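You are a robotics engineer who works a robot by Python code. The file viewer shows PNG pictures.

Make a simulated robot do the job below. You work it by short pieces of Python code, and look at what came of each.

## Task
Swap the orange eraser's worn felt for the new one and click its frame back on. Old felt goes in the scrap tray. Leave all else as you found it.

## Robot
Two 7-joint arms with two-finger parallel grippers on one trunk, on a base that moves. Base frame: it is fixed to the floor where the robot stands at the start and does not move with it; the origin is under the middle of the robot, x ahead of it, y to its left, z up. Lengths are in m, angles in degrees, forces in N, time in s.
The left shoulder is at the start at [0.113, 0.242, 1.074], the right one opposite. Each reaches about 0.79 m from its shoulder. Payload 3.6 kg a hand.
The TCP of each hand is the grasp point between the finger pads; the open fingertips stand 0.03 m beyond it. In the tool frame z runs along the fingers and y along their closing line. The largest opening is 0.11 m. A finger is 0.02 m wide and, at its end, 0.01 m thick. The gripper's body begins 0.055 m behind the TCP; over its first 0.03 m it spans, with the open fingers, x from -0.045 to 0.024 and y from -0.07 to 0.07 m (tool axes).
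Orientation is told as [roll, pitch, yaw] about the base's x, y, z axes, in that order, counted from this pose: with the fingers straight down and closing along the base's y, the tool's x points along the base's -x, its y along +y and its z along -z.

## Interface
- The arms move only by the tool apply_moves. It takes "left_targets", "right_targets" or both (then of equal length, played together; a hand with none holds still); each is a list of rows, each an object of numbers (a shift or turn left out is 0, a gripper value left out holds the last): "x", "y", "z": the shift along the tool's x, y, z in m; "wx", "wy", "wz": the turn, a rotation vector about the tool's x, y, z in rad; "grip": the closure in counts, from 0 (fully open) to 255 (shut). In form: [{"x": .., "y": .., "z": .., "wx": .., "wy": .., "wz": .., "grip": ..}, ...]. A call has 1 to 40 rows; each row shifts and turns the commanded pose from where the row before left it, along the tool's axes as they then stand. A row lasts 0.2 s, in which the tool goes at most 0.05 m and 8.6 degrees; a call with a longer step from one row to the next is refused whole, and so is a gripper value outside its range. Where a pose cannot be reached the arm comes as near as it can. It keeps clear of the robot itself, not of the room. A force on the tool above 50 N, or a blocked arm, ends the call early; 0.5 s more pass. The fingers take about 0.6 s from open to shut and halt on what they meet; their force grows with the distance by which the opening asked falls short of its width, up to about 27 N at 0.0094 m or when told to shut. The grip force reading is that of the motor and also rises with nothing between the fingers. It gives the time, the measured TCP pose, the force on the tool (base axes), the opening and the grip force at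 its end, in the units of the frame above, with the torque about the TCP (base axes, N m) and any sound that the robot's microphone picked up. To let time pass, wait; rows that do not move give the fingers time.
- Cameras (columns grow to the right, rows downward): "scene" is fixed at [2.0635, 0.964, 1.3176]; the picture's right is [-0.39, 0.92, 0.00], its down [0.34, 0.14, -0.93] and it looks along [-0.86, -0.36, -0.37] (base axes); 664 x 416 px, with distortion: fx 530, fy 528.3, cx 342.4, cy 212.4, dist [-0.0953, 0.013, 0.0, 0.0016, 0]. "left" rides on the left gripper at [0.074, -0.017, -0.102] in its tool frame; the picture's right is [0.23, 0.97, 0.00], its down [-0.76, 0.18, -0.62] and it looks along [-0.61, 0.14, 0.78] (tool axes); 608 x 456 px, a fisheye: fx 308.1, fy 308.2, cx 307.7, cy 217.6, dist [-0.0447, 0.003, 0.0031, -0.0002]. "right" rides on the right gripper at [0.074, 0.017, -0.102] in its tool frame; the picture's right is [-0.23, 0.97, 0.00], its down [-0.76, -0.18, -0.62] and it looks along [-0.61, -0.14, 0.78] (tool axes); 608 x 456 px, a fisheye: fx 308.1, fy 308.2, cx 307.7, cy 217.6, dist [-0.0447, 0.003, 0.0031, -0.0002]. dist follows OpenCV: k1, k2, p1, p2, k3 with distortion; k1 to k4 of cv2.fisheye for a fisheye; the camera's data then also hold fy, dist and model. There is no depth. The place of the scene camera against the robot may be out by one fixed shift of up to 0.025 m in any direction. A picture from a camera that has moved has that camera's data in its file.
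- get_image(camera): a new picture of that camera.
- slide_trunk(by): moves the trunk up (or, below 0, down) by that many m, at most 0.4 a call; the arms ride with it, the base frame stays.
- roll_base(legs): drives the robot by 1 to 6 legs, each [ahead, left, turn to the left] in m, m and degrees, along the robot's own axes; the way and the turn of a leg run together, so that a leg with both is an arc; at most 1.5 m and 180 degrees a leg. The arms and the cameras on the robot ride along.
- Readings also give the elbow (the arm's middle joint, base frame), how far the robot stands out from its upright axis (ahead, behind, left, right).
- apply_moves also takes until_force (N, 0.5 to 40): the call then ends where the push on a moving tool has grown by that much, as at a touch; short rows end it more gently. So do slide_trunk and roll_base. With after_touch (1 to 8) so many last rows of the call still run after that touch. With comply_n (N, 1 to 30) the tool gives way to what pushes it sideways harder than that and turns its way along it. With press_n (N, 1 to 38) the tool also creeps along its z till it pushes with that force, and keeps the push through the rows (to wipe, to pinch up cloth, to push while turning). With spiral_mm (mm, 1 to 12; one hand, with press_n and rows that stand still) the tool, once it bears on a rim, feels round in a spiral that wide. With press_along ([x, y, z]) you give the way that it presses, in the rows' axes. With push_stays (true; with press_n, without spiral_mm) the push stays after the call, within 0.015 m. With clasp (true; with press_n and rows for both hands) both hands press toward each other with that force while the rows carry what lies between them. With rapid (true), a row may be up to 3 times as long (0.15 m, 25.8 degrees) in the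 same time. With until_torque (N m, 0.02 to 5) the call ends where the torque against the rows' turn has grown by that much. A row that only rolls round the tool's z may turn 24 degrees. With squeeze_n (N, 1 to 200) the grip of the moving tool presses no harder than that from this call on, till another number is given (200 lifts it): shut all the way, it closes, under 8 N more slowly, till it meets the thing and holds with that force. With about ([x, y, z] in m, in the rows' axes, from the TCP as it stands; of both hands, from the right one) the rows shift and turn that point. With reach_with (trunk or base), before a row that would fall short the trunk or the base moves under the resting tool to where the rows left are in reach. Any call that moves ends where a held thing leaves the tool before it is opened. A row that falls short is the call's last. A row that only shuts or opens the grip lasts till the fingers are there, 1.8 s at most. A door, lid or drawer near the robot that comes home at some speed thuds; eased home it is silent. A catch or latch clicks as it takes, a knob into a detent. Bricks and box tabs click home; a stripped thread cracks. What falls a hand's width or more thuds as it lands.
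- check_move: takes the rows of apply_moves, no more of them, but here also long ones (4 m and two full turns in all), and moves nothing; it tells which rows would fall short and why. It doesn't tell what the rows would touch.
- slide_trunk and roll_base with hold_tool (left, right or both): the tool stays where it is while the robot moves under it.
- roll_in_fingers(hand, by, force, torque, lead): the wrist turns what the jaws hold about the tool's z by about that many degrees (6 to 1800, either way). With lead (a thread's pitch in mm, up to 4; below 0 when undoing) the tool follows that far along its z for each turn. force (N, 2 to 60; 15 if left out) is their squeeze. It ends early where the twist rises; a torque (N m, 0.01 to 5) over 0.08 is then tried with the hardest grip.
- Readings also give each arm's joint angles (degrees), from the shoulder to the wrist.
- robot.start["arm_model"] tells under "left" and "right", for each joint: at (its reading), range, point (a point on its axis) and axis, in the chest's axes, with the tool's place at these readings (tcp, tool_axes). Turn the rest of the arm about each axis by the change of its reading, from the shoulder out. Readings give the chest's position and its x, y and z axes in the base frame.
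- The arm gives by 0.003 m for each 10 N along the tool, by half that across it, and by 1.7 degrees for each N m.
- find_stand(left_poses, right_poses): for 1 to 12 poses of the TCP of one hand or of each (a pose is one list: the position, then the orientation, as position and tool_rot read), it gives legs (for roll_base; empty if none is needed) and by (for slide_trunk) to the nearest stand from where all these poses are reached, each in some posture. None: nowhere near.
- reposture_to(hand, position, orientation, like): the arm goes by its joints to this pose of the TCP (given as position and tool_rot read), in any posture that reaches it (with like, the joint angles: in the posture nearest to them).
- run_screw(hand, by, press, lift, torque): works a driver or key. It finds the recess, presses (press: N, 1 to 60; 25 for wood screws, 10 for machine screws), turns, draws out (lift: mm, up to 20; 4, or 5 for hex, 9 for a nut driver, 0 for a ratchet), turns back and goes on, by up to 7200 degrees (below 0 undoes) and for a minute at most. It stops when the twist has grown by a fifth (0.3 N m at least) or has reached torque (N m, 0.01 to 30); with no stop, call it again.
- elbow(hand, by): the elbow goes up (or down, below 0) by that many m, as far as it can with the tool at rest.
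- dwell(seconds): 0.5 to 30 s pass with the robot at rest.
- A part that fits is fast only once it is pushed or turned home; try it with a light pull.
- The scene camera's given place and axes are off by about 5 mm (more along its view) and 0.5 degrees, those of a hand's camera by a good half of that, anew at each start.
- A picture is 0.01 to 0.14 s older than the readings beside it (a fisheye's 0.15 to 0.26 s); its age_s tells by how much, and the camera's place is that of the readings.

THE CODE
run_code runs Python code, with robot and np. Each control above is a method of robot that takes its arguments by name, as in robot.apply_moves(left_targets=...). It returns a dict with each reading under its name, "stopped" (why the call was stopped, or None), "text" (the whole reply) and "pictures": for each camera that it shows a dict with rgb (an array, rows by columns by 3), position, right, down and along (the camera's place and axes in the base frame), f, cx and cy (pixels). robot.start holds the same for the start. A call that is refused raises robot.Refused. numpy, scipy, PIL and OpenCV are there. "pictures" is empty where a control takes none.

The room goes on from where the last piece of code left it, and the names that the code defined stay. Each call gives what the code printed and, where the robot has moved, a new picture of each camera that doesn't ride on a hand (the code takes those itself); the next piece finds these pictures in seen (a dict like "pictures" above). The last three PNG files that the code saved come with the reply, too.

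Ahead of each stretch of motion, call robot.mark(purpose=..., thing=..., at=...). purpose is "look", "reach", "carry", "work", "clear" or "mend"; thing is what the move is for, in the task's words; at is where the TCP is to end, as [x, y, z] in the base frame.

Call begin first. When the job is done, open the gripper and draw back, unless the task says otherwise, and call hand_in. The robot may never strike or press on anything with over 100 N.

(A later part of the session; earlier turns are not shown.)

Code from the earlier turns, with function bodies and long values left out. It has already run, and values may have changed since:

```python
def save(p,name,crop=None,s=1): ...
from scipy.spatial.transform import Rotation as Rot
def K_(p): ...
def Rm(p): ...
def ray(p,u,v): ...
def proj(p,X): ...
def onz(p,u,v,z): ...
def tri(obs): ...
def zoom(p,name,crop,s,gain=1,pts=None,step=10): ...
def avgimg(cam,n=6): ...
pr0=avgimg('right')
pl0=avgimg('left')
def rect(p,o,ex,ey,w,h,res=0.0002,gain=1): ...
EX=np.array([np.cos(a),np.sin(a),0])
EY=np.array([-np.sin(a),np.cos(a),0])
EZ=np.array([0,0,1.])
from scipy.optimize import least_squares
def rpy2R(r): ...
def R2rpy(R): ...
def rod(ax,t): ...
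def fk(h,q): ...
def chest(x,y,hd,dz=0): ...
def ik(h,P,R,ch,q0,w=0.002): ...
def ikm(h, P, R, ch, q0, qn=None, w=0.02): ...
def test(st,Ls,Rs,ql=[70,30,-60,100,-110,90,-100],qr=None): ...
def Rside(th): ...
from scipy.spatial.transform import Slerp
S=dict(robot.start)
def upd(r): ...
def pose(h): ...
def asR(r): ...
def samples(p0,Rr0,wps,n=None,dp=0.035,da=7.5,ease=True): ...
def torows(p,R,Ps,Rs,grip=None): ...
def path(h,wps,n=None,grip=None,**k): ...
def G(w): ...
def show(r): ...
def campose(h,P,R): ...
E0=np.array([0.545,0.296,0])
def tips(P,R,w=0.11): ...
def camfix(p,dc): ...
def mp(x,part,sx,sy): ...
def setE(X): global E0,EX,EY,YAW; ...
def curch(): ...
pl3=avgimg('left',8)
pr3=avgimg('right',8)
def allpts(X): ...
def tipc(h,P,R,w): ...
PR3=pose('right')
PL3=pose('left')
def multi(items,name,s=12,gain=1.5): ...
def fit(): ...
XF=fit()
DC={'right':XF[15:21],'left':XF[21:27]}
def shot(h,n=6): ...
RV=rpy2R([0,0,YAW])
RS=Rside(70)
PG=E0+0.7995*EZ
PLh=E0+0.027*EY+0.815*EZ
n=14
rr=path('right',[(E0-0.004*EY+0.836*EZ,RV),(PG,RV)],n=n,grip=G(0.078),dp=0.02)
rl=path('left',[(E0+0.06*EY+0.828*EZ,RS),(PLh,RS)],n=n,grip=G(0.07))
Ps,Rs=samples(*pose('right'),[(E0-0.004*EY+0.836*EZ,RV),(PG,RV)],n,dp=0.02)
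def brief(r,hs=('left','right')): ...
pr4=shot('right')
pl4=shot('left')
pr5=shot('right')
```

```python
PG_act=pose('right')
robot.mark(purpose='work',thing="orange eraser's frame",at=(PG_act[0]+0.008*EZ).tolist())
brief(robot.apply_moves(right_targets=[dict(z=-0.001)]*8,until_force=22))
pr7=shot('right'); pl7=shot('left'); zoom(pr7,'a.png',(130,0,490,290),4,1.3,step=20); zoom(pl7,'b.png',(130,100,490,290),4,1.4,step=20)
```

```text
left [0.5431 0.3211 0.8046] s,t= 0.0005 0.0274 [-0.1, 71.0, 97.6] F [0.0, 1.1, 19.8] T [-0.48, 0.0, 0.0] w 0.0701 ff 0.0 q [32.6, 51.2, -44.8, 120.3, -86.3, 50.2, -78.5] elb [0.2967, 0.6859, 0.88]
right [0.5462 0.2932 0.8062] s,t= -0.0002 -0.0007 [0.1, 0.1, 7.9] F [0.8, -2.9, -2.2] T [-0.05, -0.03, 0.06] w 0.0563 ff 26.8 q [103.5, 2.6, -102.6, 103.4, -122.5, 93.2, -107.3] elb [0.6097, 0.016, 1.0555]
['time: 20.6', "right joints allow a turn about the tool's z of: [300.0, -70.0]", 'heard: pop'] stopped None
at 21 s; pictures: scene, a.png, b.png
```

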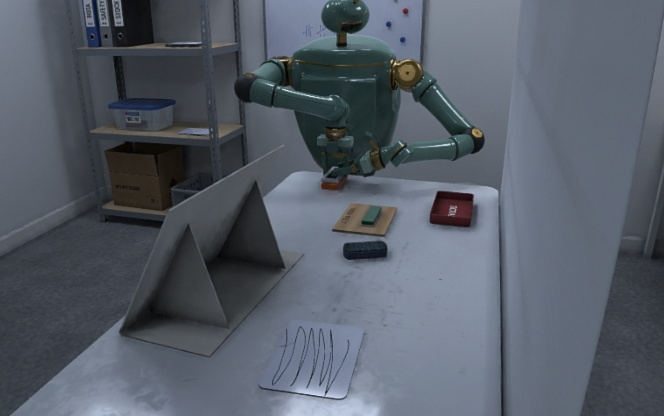

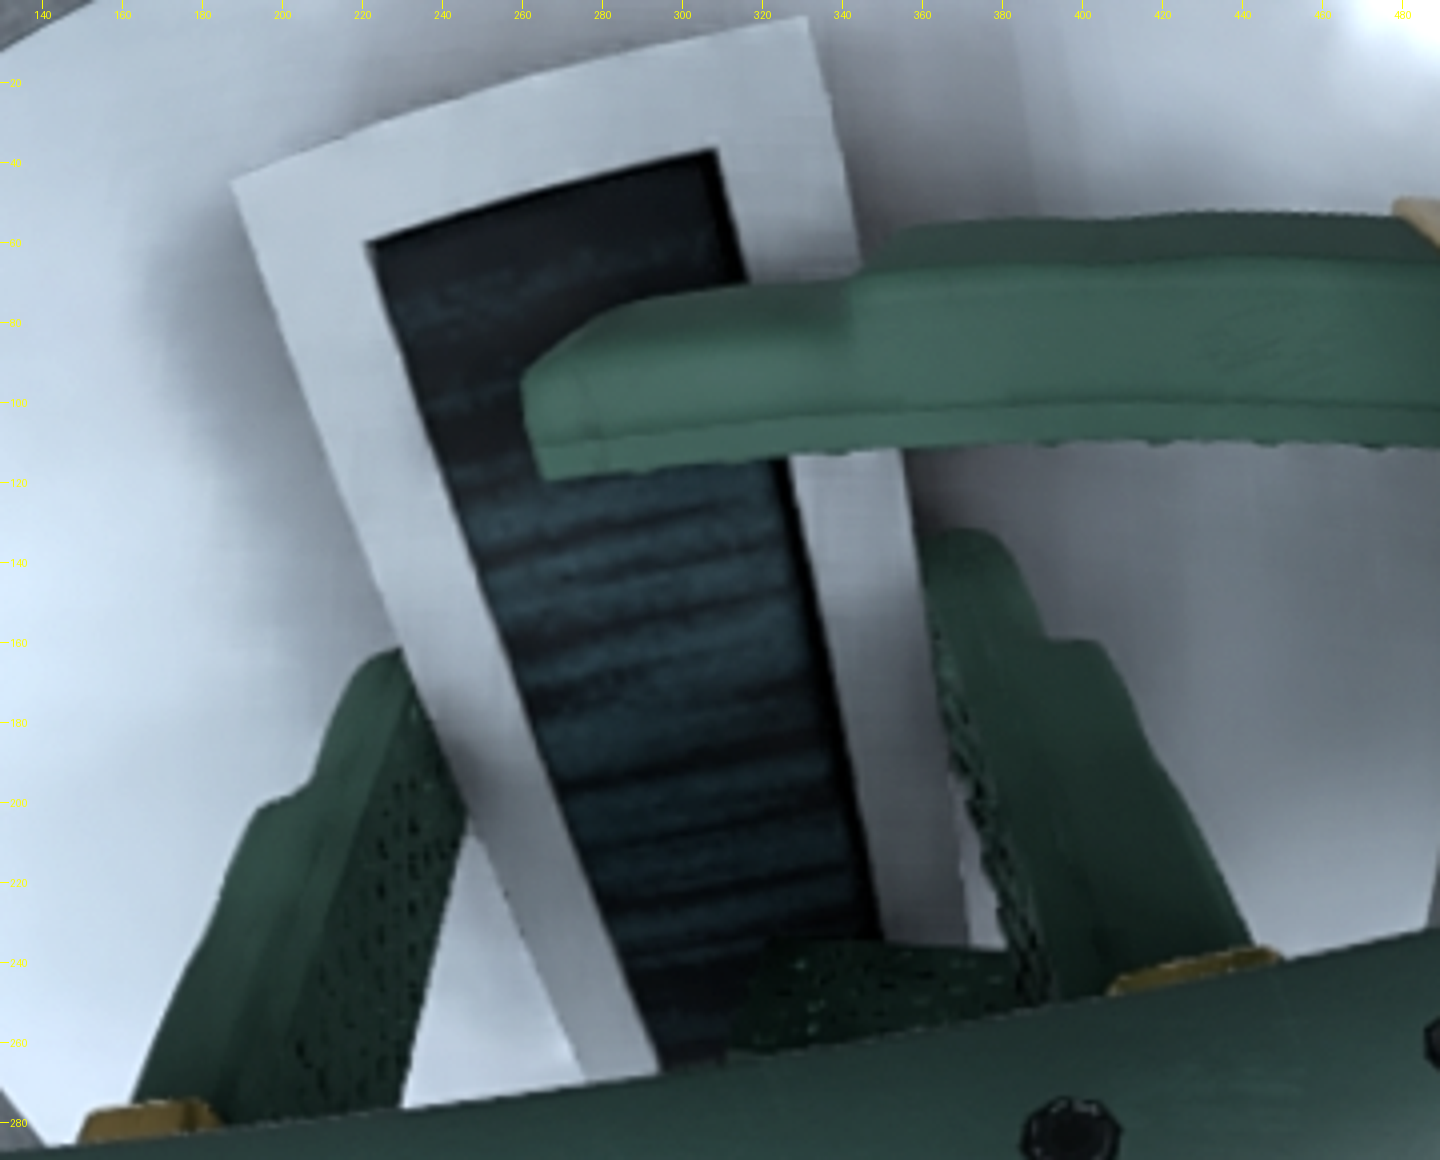

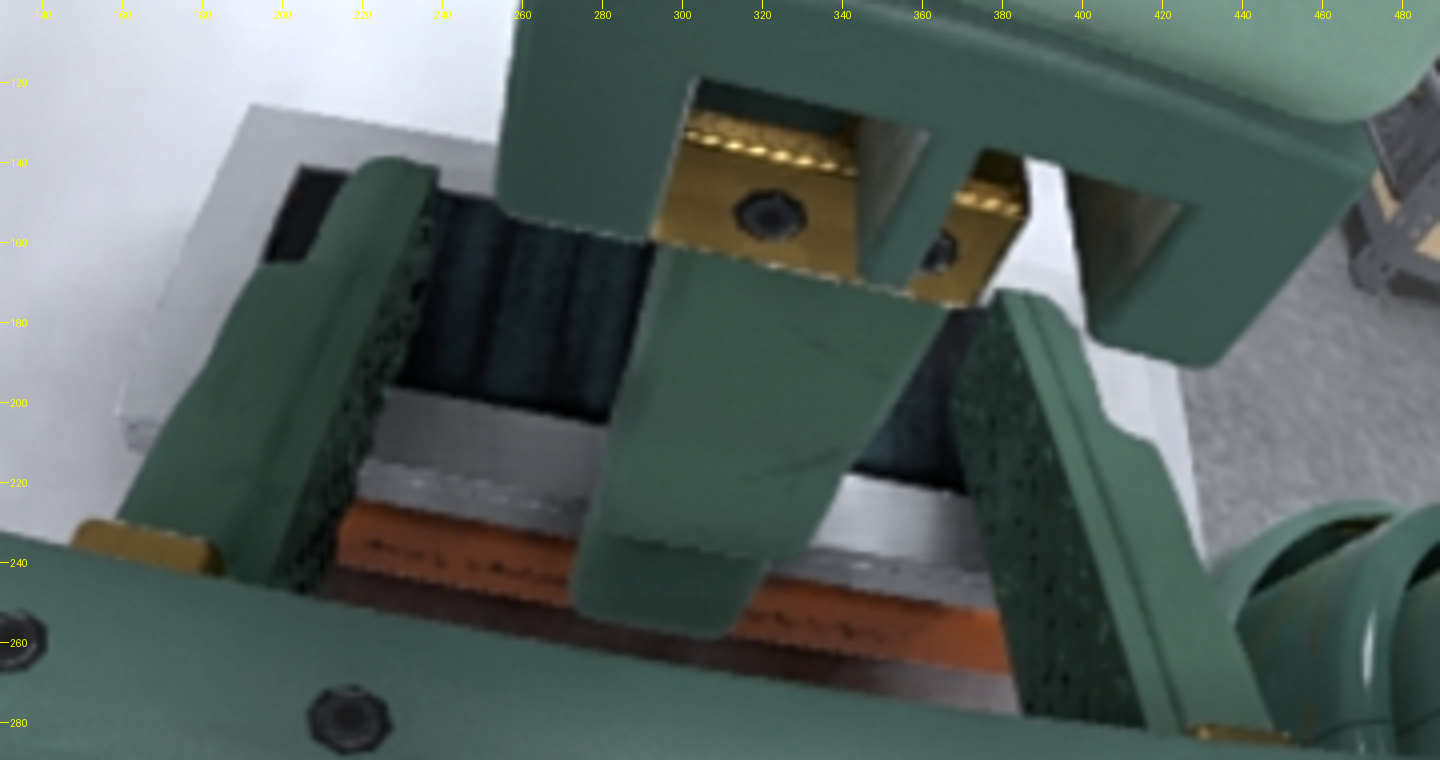

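```python
Pl,Rl=pose('left'); Pr,Rr=pose('right')
Lp=[Pl+a*EZ+b*EY for a,b in[(0.004,0),(0.011,0),(0.02,0.005),(0.03,0.017),(0.038,0.035),(0.044,0.052),(0.046,0.06)]]
Rp=[Pr+a*EZ-0.0007*EY for a in[0,0.001,0.004,0.009,0.015,0.021,0.024]]
rl=torows(Pl,Rl,Lp,[Rl]*7); rr=torows(Pr,Rr,Rp,[Rr]*7)
print(robot.check_move(left_targets=rl,right_targets=rr)['text'])
robot.mark(purpose='carry',thing="orange eraser's frame",at=Rp[-1].tolist())
brief(robot.apply_moves(left_targets=rl,right_targets=rr))
pr8=shot('right'); pl8=shot('left'); zoom(pr8,'a.png',(130,0,490,290),4,1.3,step=20); zoom(pl8,'b.png',(170,70,450,260),5,1.2,step=20)
```

```text
every row is in reach
left [0.536  0.38   0.8443] s,t= 0.0013 0.0867 [0.4, 69.8, 98.2] F [-0.4, -0.8, 0.2] T [0.04, 0.01, 0.0] w 0.0701 ff 0.1 q [29.7, 62.5, -35.6, 124.2, -75.5, 54.7, -83.7] elb [0.2721, 0.7201, 0.9243]
right [0.5476 0.2924 0.8314] s,t= 0.0011 -0.0017 [0.1, 0.2, 7.8] F [0.5, 0.1, 1.3] T [-0.01, 0.01, -0.01] w 0.0563 ff 26.9 q [105.8, 3.3, -100.0, 104.6, -120.9, 96.0, -108.5] elb [0.6067, 0.012, 1.0702]
['time: 22.5', "left joints allow a turn about the tool's z of: [90.0, -270.0]", "right joints allow a turn about the tool's z of: [310.0, -70.0]"] stopped None
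at 22 s; pictures: scene, a.png, b.png
```

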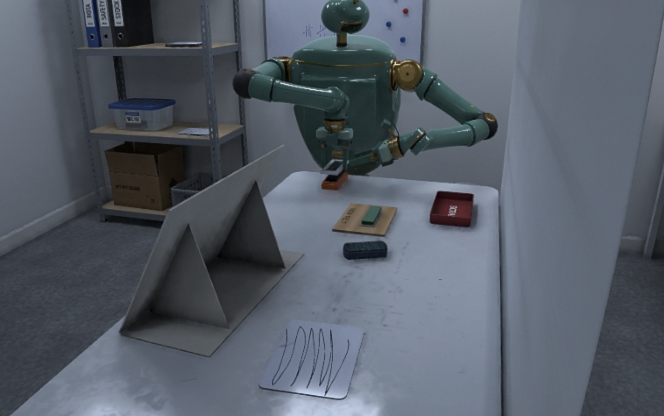

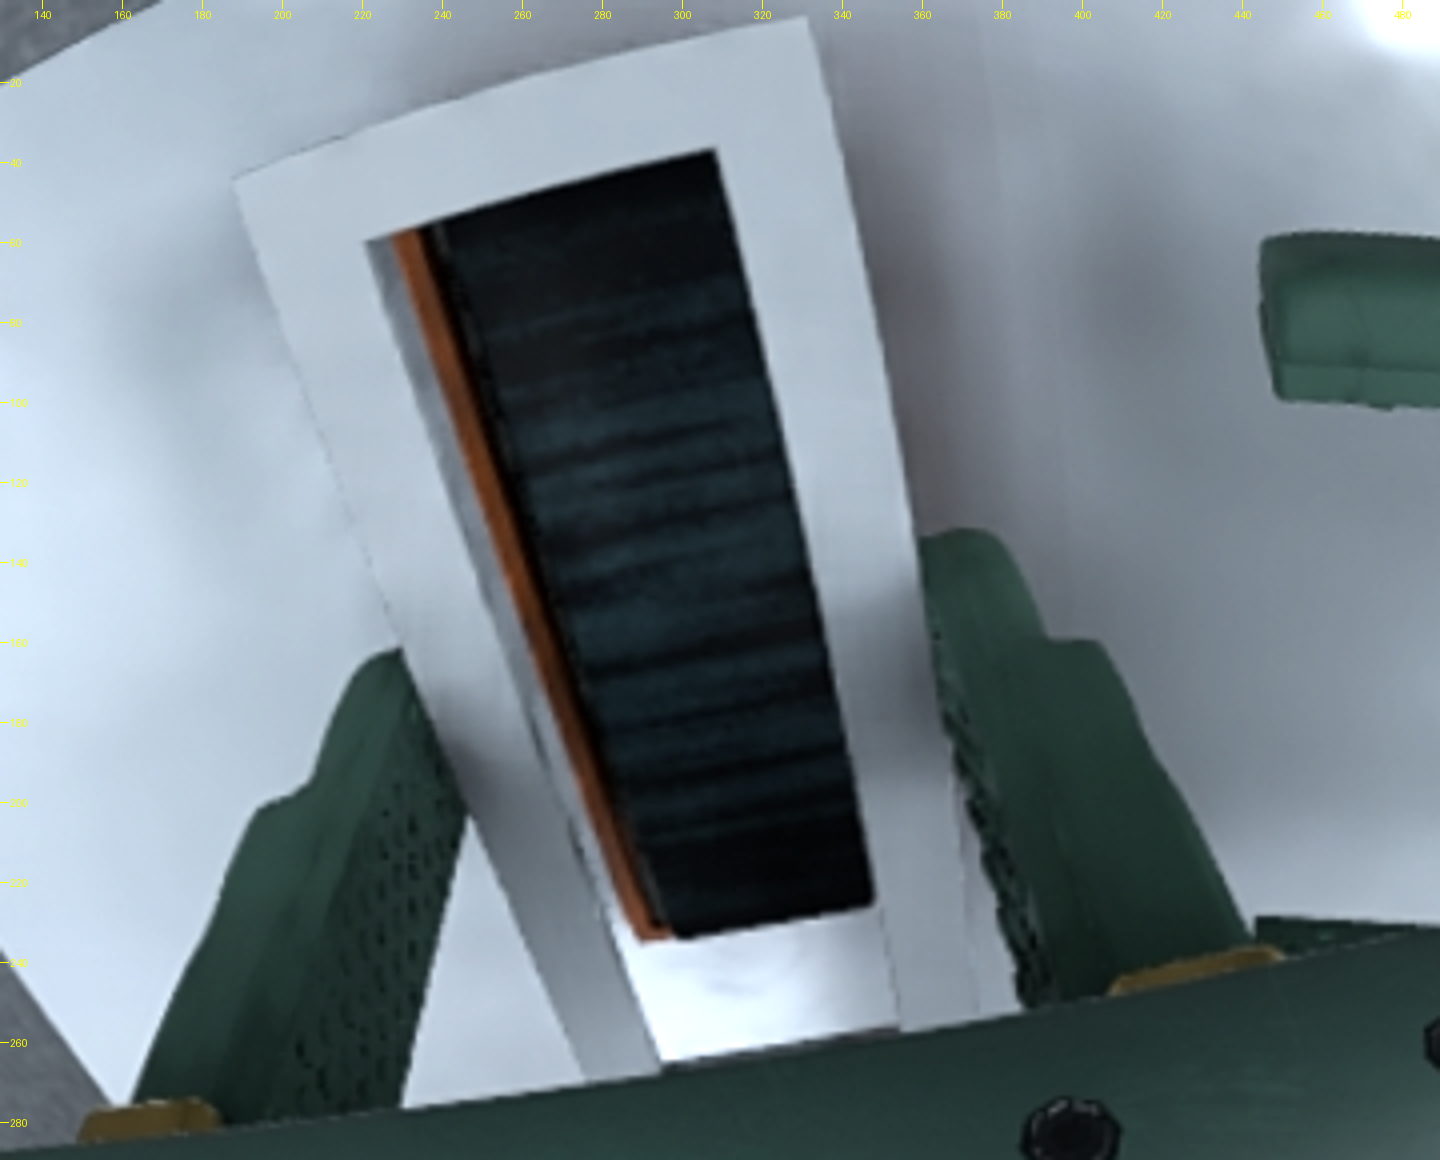

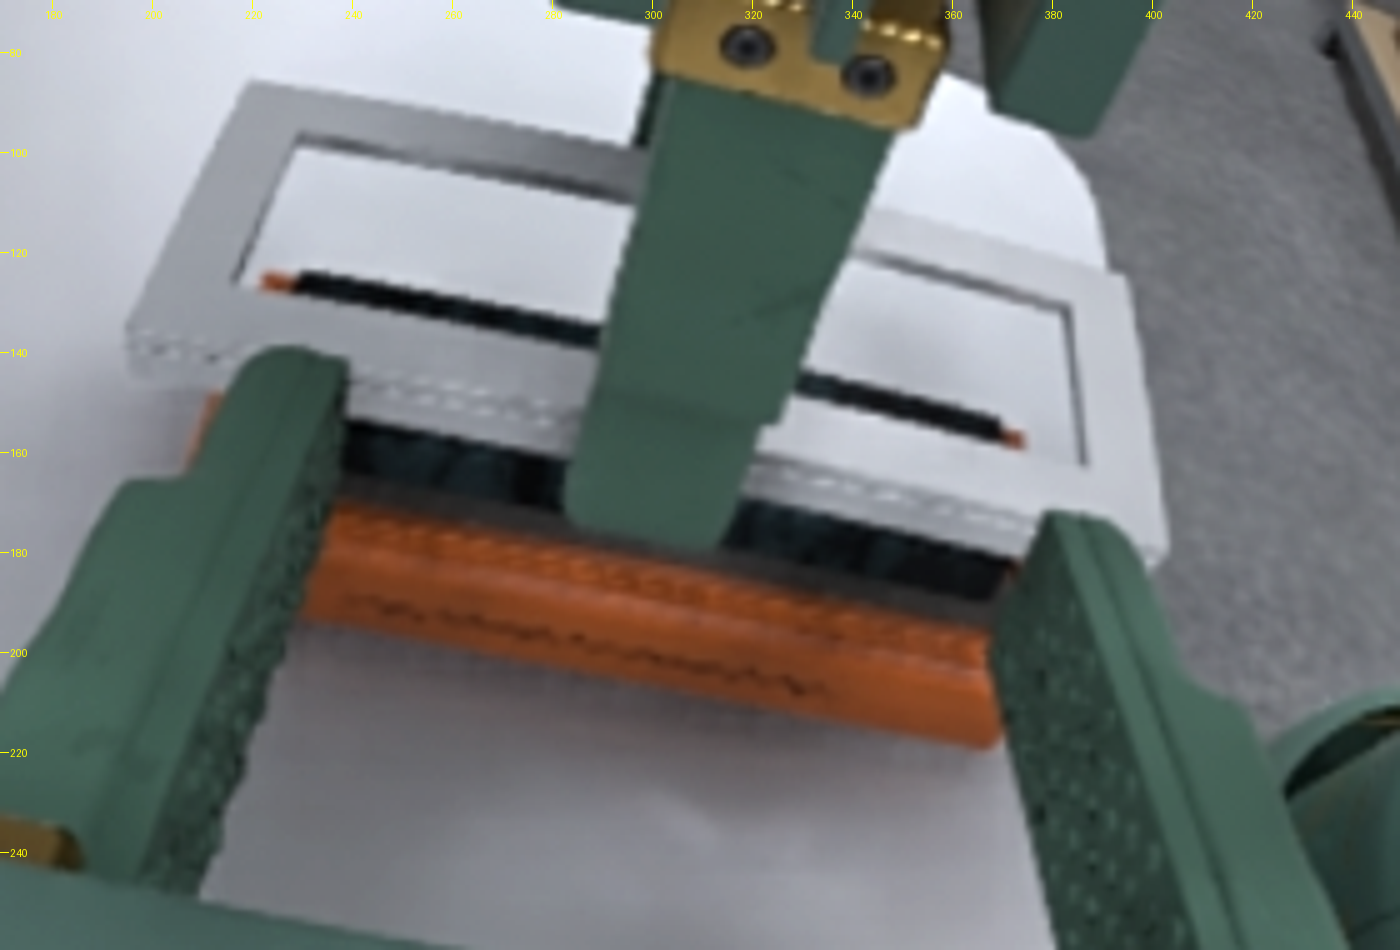

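```python
E0=E0-0.0012*EY+0.0002*EX; XF[0],XF[1]=E0[:2]
RL=rpy2R([0,0,YAW+180])
for s_,t_,z_ in [(0.05,-0.16,0.84),(0.03,-0.16,0.83),(0.01,-0.16,0.83)]:
    c=campose('right',E0+s_*EX+t_*EY+z_*EZ,RV); print(proj(c,[mp(XF,'ft',a,b) for a in(-1,1) for b in(-1,1)]).round(0).tolist())
PARK=E0+0.025*EX-0.16*EY+0.833*EZ
PLa=E0+0.838*EZ
n=19
rr=path('right',[(PARK,RV)],n=9)+[dict(x=0)]*(n-9)
rl=path('left',[(E0+0.035*EX+0.045*EY+0.853*EZ,Slerp([0,1],Rot.from_matrix([pose('left')[1],RL]))(0.5).as_matrix()),(PLa,RL)],n=n,grip=G(0.05))
print(robot.check_move(left_targets=rl,right_targets=rr)['text'])
```

```text
[[492.0, -66.0], [559.0, -49.0], [506.0, 144.0], [561.0, 137.0]]
[[508.0, -37.0], [573.0, -21.0], [510.0, 176.0], [564.0, 167.0]]
[[513.0, -5.0], [576.0, 8.0], [506.0, 200.0], [559.0, 189.0]]
every row is in reach
at 22 s; pictures: scene
```

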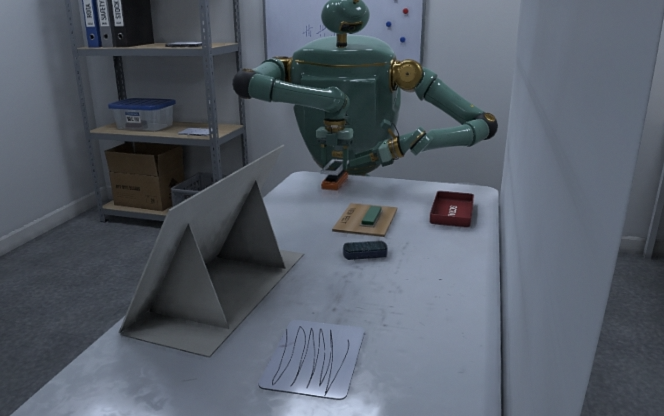

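```python
for s_,t_,z_,dy in [(0.0,-0.165,0.835,20),(-0.015,-0.16,0.84,0),(-0.01,-0.165,0.835,15),(0.0,-0.17,0.83,28)]:
    P=E0+s_*EX+t_*EY+z_*EZ; c=campose('right',P,[0,0,YAW+dy]); print(proj(c,[mp(XF,'ft',a,b) for a in(-1,1) for b in(-1,1)]).round(0).tolist())
    print(robot.check_move(left_targets=rl,right_targets=path('right',[(P,[0,0,YAW+dy])],n=9)+[dict(x=0)]*(n-9))['text'])
```

```text
[[537.0, 91.0], [582.0, 116.0], [465.0, 253.0], [511.0, 256.0]]
every row is in reach
[[507.0, 34.0], [568.0, 40.0], [495.0, 218.0], [546.0, 206.0]]
every row is in reach
[[532.0, 86.0], [580.0, 106.0], [472.0, 252.0], [519.0, 250.0]]
every row is in reach
[[544.0, 127.0], [581.0, 155.0], [451.0, 274.0], [494.0, 280.0]]
every row is in reach
at 22 s; pictures: scene
```

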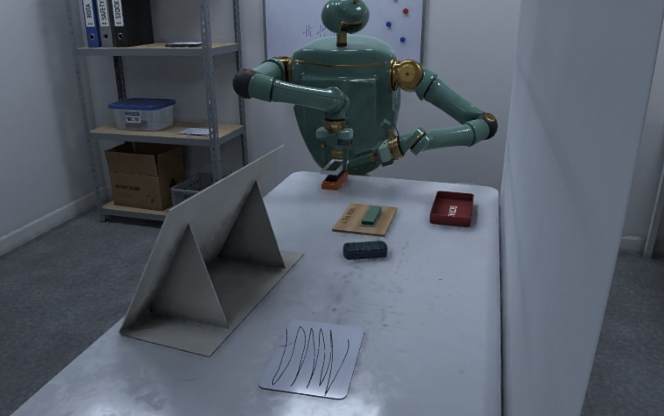

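```python
PARK=E0-0.012*EX-0.16*EY+0.84*EZ
rr=path('right',[(PARK,[0,0,YAW+4])],n=9)+[dict(x=0)]*(n-9)
robot.mark(purpose='reach',thing='worn felt',at=PLa.tolist())
brief(robot.apply_moves(left_targets=rl,right_targets=rr))
pr9=shot('right'); pl9=shot('left'); zoom(pr9,'a.png',(430,20,608,250),5,1.3,step=10); zoom(pl9,'b.png',(220,0,420,250),5,1.3,step=10,pts=[mp(XF,'f',a,b) for a in(-1,1) for b in(-1,1)]); save(pl9,'c.png',None,1.5)
```

```text
left [0.5442 0.2937 0.8402] s,t= -0.0023 0.0013 [0.1, -0.3, -172.2] F [0.0, -0.3, 0.6] T [-0.01, 0.03, -0.03] w 0.0501 ff 0.1 q [88.4, 23.9, -82.0, 122.0, -144.6, 122.6, 54.6] elb [0.5106, 0.5774, 0.9901]
right [0.5519 0.1354 0.8403] s,t= -0.0158 -0.1566 [-0.1, -0.3, 11.8] F [-1.3, -0.2, -0.2] T [0.0, -0.01, 0.02] w 0.0563 ff 26.6 q [110.2, 32.7, -104.3, 129.8, -122.6, 94.0, -115.8] elb [0.5899, -0.1456, 1.0921]
['time: 26.7', "left joints allow a turn about the tool's z of: [250.0, -130.0]", "right joints allow a turn about the tool's z of: [320.0, -60.0]"] stopped None
at 27 s; pictures: scene, a.png, b.png, c.png
```

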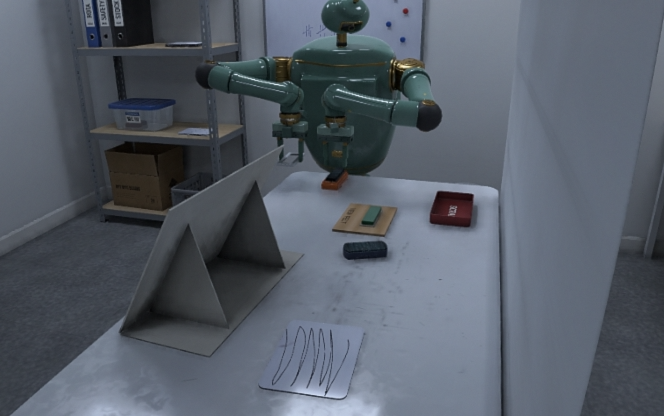

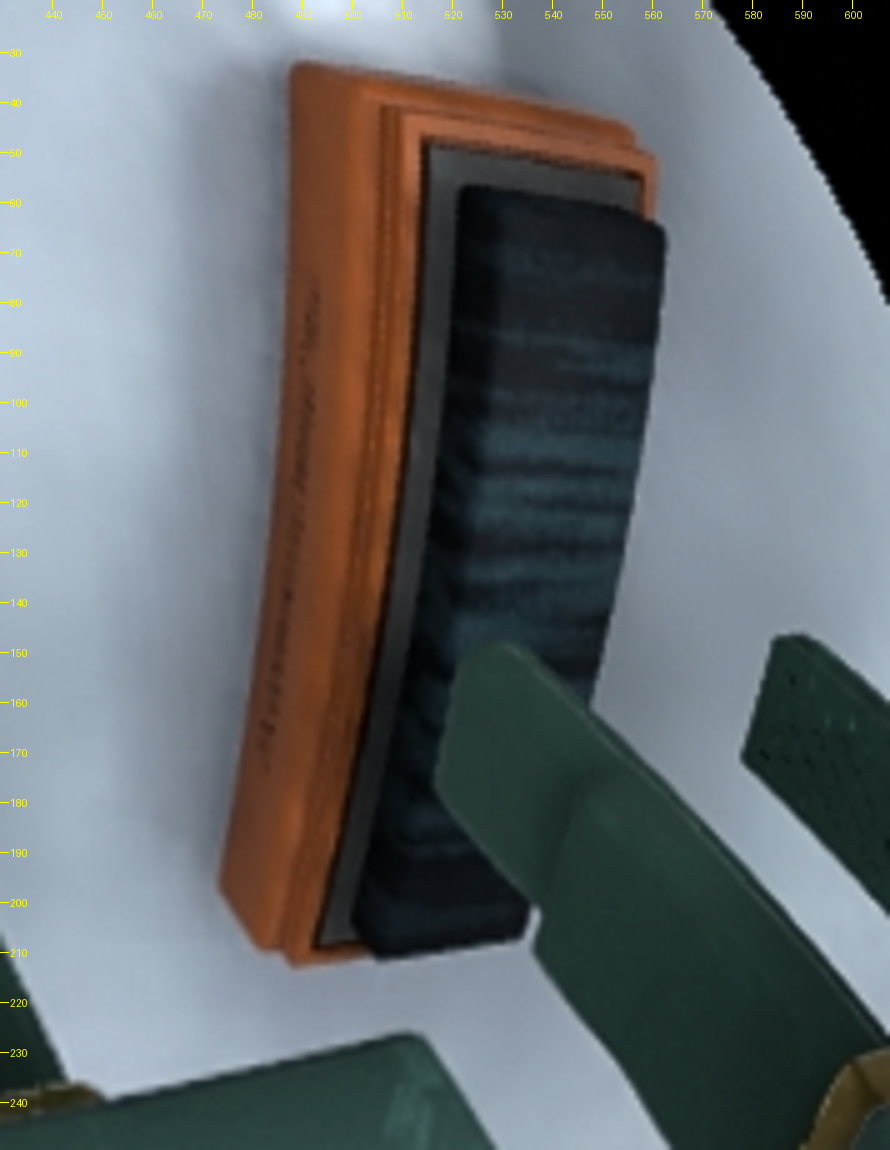

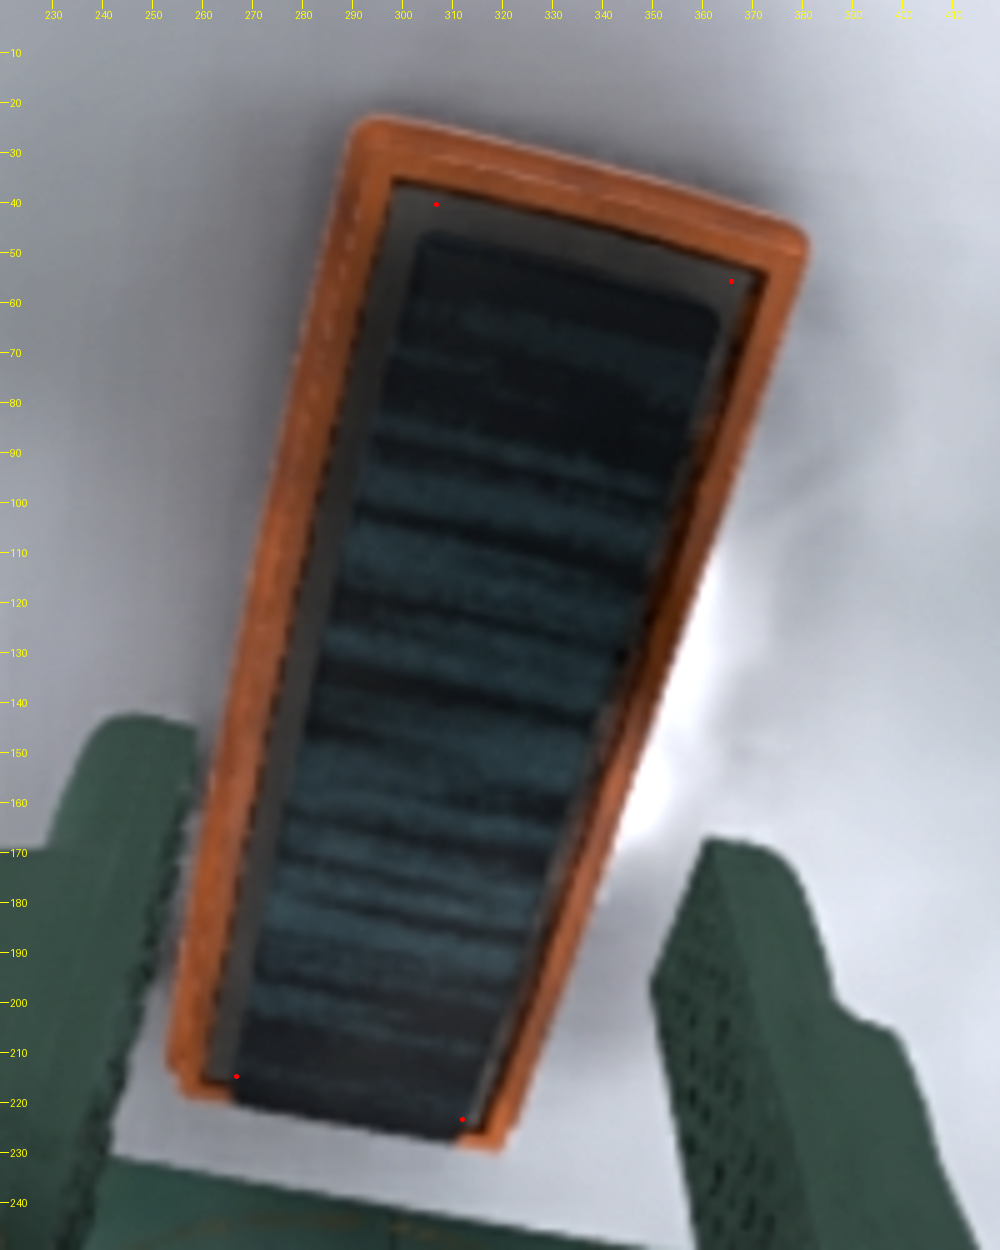

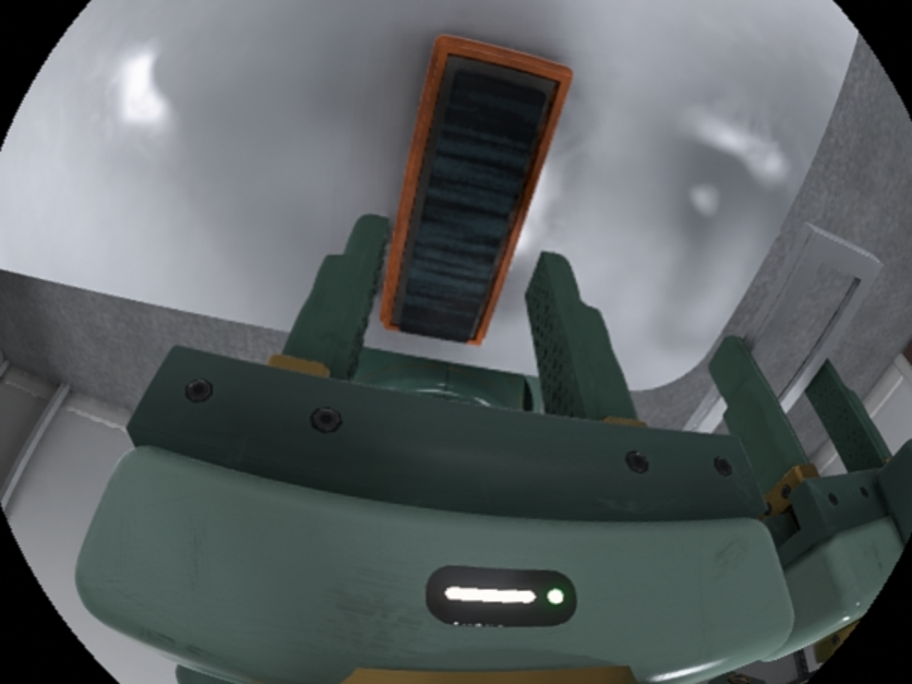

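```python
def st(X): X=np.array(X); return np.array([(X-E0)@EX,(X-E0)@EY,X[2]])
for z in (0.775,0.777):
    print('z',z)
    print(' L pocket',[st(onz(pl9,u,v,z))[:2] for u,v in [(297.5,34.8),(373.2,54.2),(316,226.2),(259.3,216.3)]])
    print(' R pocket',[st(onz(pr9,u,v,z))[:2] for u,v in [(513.3,46.5),(558.3,54),(491.8,209.3)]])
print(' L felt',[st(onz(pl9,u,v,.7872))[:2] for u,v in [(303.7,45.2),(364.2,61.5),(310.3,228.3),(265.3,220)]])
print(' R felt',[st(onz(pr9,u,v,.7872))[:2] for u,v in [(562.8,65),(534.7,207.3),(504.5,211.8)]])
print(' R body',[st(onz(pr9,u,v,.752))[:2] for u,v in [(487.3,31.3),(472.6,197.5)]])
P,R=pose('left'); T=[P+R@np.array([x*0.0096,s*0.025,0.0288]) for s in(-1,1) for x in(1,-1)]
print([st(t) for t in T]); print(proj(pr9,T)); print(proj(pl9,T))
save(rect(pl9,E0-0.08*EX+0.035*EY+0.776*EZ,EX,-EY,0.16,0.07,0.00012,1.6),'a.png')
save(rect(pr9,E0-0.08*EX+0.035*EY+0.776*EZ,EX,-EY,0.16,0.07,0.00012,1.6),'b.png')
zoom(pl9,'c.png',(450,140,600,300),7,1.2)
```

```text
z 0.775
 L pocket [array([0.058 , 0.0209]), array([ 0.0581, -0.0217]), array([-0.069 , -0.0215]), array([-0.0696,  0.0204])]
 R pocket [array([-0.0641, -0.0218]), array([-0.0643,  0.0213]), array([ 0.0625, -0.0212])]
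z 0.777
 L pocket [array([0.0582, 0.0208]), array([ 0.0583, -0.0212]), array([-0.0673, -0.0211]), array([-0.068 ,  0.0204])]
 R pocket [array([-0.0643, -0.0233]), array([-0.0646,  0.0193]), array([ 0.0607, -0.0227])]
 L felt [array([0.0542, 0.0164]), array([ 0.0538, -0.0155]), array([-0.0617, -0.0154]), array([-0.0617,  0.0158])]
 R felt [array([-0.059 ,  0.0144]), array([0.0562, 0.0155]), array([ 0.0559, -0.017 ])]
 R body [array([-0.07  , -0.0277]), array([ 0.0668, -0.028 ])]
[array([0.0071, 0.0263, 0.8113]), array([-0.0121,  0.0262,  0.8114]), array([ 0.0072, -0.0237,  0.8114]), array([-0.012 , -0.0238,  0.8115])]
[[578.095  170.5735]
 [585.0478 145.9903]
 [529.7445 175.2291]
 [536.2129 147.3581]]
[[260.5875 140.6702]
 [254.849  173.7916]
 [359.4621 161.8826]
 [348.0637 192.524 ]]
at 27 s; pictures: a.png, b.png, c.png
```

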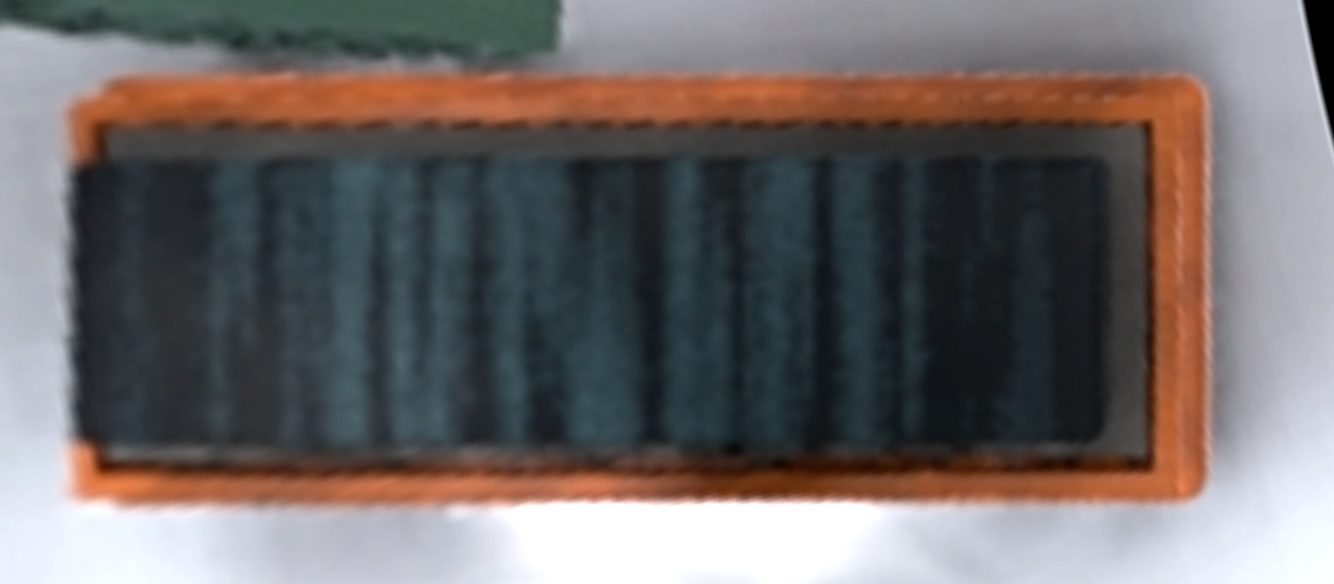

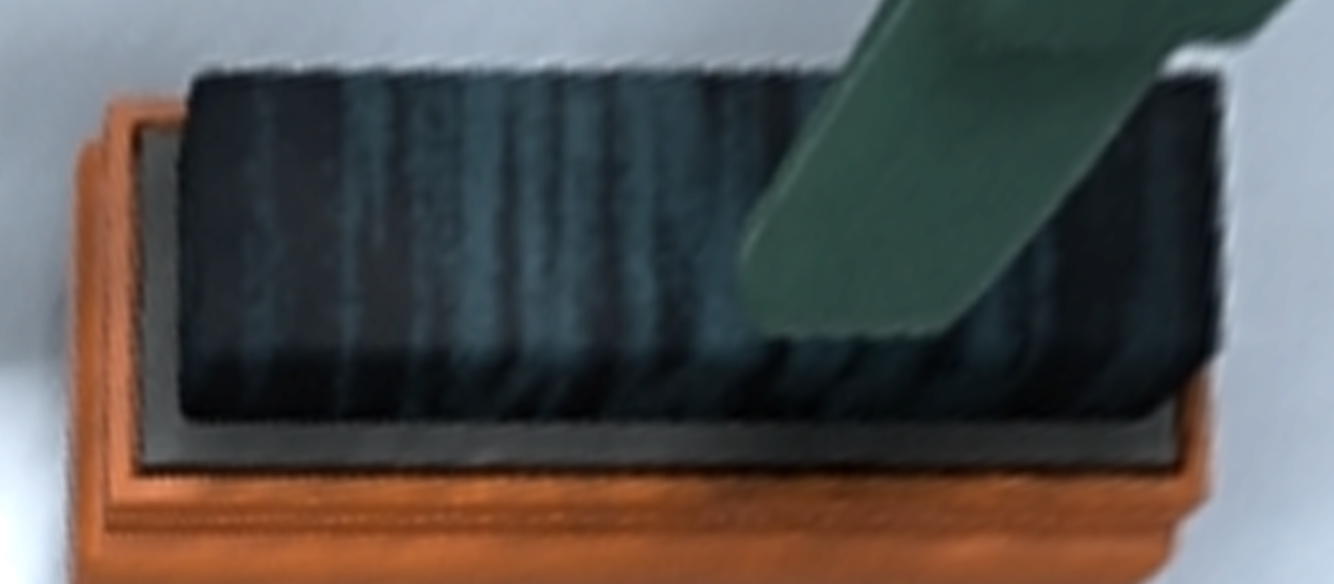

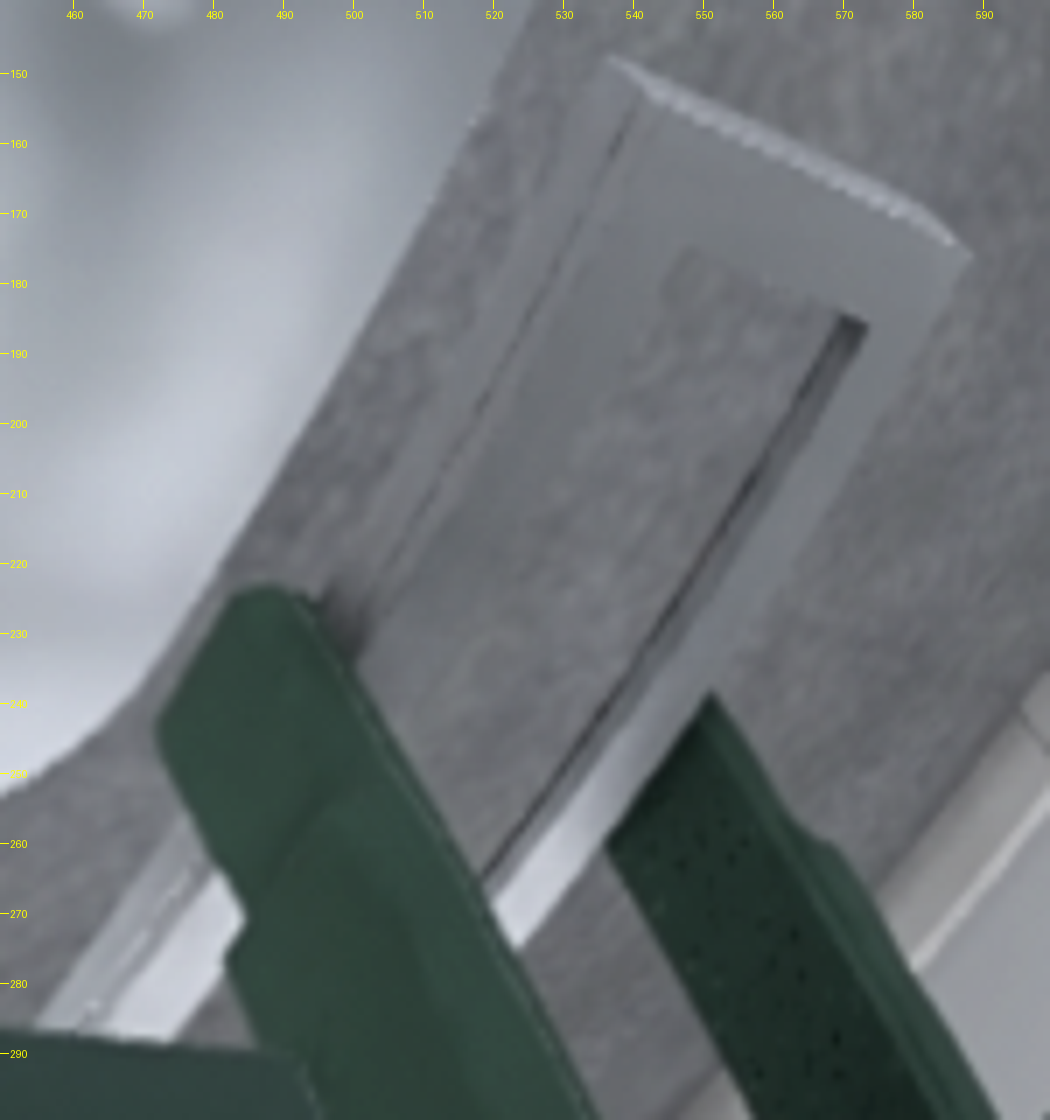

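```python
def rel(p,P,R): return R.T@(p['position']-P), R.T@Rm(p)
REL={'left':rel(pl0,np.array(robot.start['left_position']),rpy2R(robot.start['left_tool_rot'])),'right':rel(pr0,np.array(robot.start['right_position']),rpy2R(robot.start['right_tool_rot']))}
print(REL['left'][0],REL['right'][0]); print(rel(pl3,*PL3)[0],rel(pr3,*PR3)[0])
for i in range(3):
    a=robot.get_image(camera='left')['pictures']['left']; b=robot.get_image(camera='right')['pictures']['right']
    print(rel(a,*pose('left'))[0],rel(b,*pose('right'))[0])
print(REL['left'][1]); print(rel(pl3,*PL3)[1]); print(rel(a,*pose('left'))[1]); print(REL['right'][1]);print(rel(pr3,*PR3)[1]); print(rel(b,*pose('right'))[1])
print(robot.get_image(camera='left')['text'])
```

```text
[ 0.0741 -0.0165 -0.1026] [ 0.074   0.0177 -0.102 ]
[ 0.0726 -0.0159 -0.1017] [ 0.0735  0.0174 -0.1022]
[ 0.0711 -0.0156 -0.1036] [ 0.0734  0.0161 -0.1042]
[ 0.0711 -0.0156 -0.1036] [ 0.0734  0.0161 -0.1042]
[ 0.0711 -0.0156 -0.1036] [ 0.0734  0.0161 -0.1042]
[[ 0.2273 -0.7618 -0.6067]
 [ 0.9738  0.1785  0.1407]
 [ 0.0012 -0.6228  0.7823]]
[[ 0.2279 -0.7615 -0.6067]
 [ 0.9737  0.1808  0.1387]
 [ 0.004  -0.6225  0.7827]]
[[ 0.2274 -0.7624 -0.6059]
 [ 0.9738  0.1794  0.1397]
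 [ 0.0022 -0.6217  0.7832]]
[[-0.2267 -0.7621 -0.6065]
 [ 0.974  -0.1763 -0.1424]
 [ 0.0015 -0.6229  0.7823]]
[[-0.2263 -0.7609 -0.6083]
 [ 0.9742 -0.1774 -0.1403]
 [-0.0011 -0.6242  0.7813]]
[[-0.2311 -0.7606 -0.6066]
 [ 0.9729 -0.1798 -0.1452]
 [ 0.0014 -0.6237  0.7816]]
taken
at 27 s; pictures: none, as the robot has not moved
```

```python
CAL={'left':rel(camfix(pl3,DC['left']),*PL3),'right':rel(camfix(pr3,DC['right']),*PR3)}
def at(p,h,P,R):
    q=dict(p); q['position']=np.array(P)+R@CAL[h][0]; q['right'],q['down'],q['along']=(R@CAL[h][1]).T; return q
RLloc=rpy2R([0,0,180]); RRloc=rpy2R([0,0,0])
def loc(p,h): return at(p,h,np.zeros(3),RLloc if h=='left' else RRloc)   # axes: s,t,up, origin TCP
def fitrect(p,obs,L=None,W=None,z=None,z0=-0.05):
    # obs: (sx,sy,u,v)
    def un(v): return v[0],v[1],v[2],(v[3] if z is None else z),(v[4] if L is None else L),(v[5] if W is None else W)
    v0=np.array([0,0,0,z0,0.12,0.04])
    def f(v):
        cx,cy,a,zz,l,w=un(v); c,s=np.cos(a),np.sin(a)
        X=[[cx+c*sx*l/2-s*sy*w/2,cy+s*sx*l/2+c*sy*w/2,zz] for sx,sy,_,_ in obs]
        return np.r_[(proj(p,X)-np.array(obs)[:,2:]).ravel(),(v-v0)*1e-3]
    s=least_squares(f,v0,x_scale=0.001); r=np.array(un(s.x)); r[2]=np.degrees(r[2]); return r,np.abs(s.fun).max().round(2)
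q=loc(pl9,'left'); print(proj(q,[RLloc@np.array([x*0.0096,s*0.025,0.0288]) for s in(-1,1) for x in(1,-1)]))
print('felt',fitrect(q,[(1,1,303.7,45.2),(1,-1,364.2,61.5),(-1,-1,310.3,228.3),(-1,1,265.3,220)],L=0.115))
print('pocket',fitrect(q,[(1,1,297.5,34.8),(1,-1,373.2,54.2),(-1,-1,316,226.2),(-1,1,259.3,216.3)],L=0.126))
```

```text
[[260.4324 144.8058]
 [254.7128 177.8818]
 [359.898  166.1559]
 [348.3507 196.7005]]
felt (array([ 0.0004, -0.0003, -0.031 , -0.0542,  0.115 ,  0.0315]), np.float64(0.44))
pocket (array([-0.0009, -0.001 ,  0.003 , -0.0655,  0.126 ,  0.0419]), np.float64(0.45))
at 27 s; pictures: none, as the robot has not moved
```

```python
def lrows(ds,dt,dz,w,dyaw=0):
    w=np.array(w,float); w=w/w.sum(); d=RLloc.T@np.array([ds,dt,dz])
    return [dict(x=float(d[0]*k),y=float(d[1]*k),z=float(d[2]*k),wz=float(-np.radians(dyaw)*k)) for k in w]
def rrows(ds,dt,dz,w,dyaw=0):
    w=np.array(w,float); w=w/w.sum(); d=RRloc.T@np.array([ds,dt,dz])
    return [dict(x=float(d[0]*k),y=float(d[1]*k),z=float(d[2]*k),wz=float(-np.radians(dyaw)*k)) for k in w]
robot.mark(purpose='reach',thing='worn felt',at=(E0+0.808*EZ).tolist())
rows=lrows(0.0,-0.0006,-0.0325,[1,2,2,1,0.5])+[dict(grip=255)]
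brief(robot.apply_moves(left_targets=rows,squeeze_n=15),['left'])
PL_seat=pose('left')
pl10=avgimg('left'); pr10=avgimg('right'); zoom(pr10,'a.png',(430,20,608,250),5,1.3,step=10); zoom(pl10,'b.png',(220,20,420,290),5,1.5,step=10)
```

```text
left [0.5458 0.2924 0.8062] s,t= -0.0009 -0.0002 [-0.2, -0.1, -172.3] F [0.6, -0.5, -0.8] T [-0.03, 0.01, 0.01] w 0.032 ff 13.2 q [85.7, 24.0, -85.7, 120.1, -146.6, 117.5, 55.9] elb [0.5068, 0.5792, 0.9779]
['time: 29.3', "left joints allow a turn about the tool's z of: [250.0, -130.0]"] stopped None
at 29 s; pictures: scene, a.png, b.png
```

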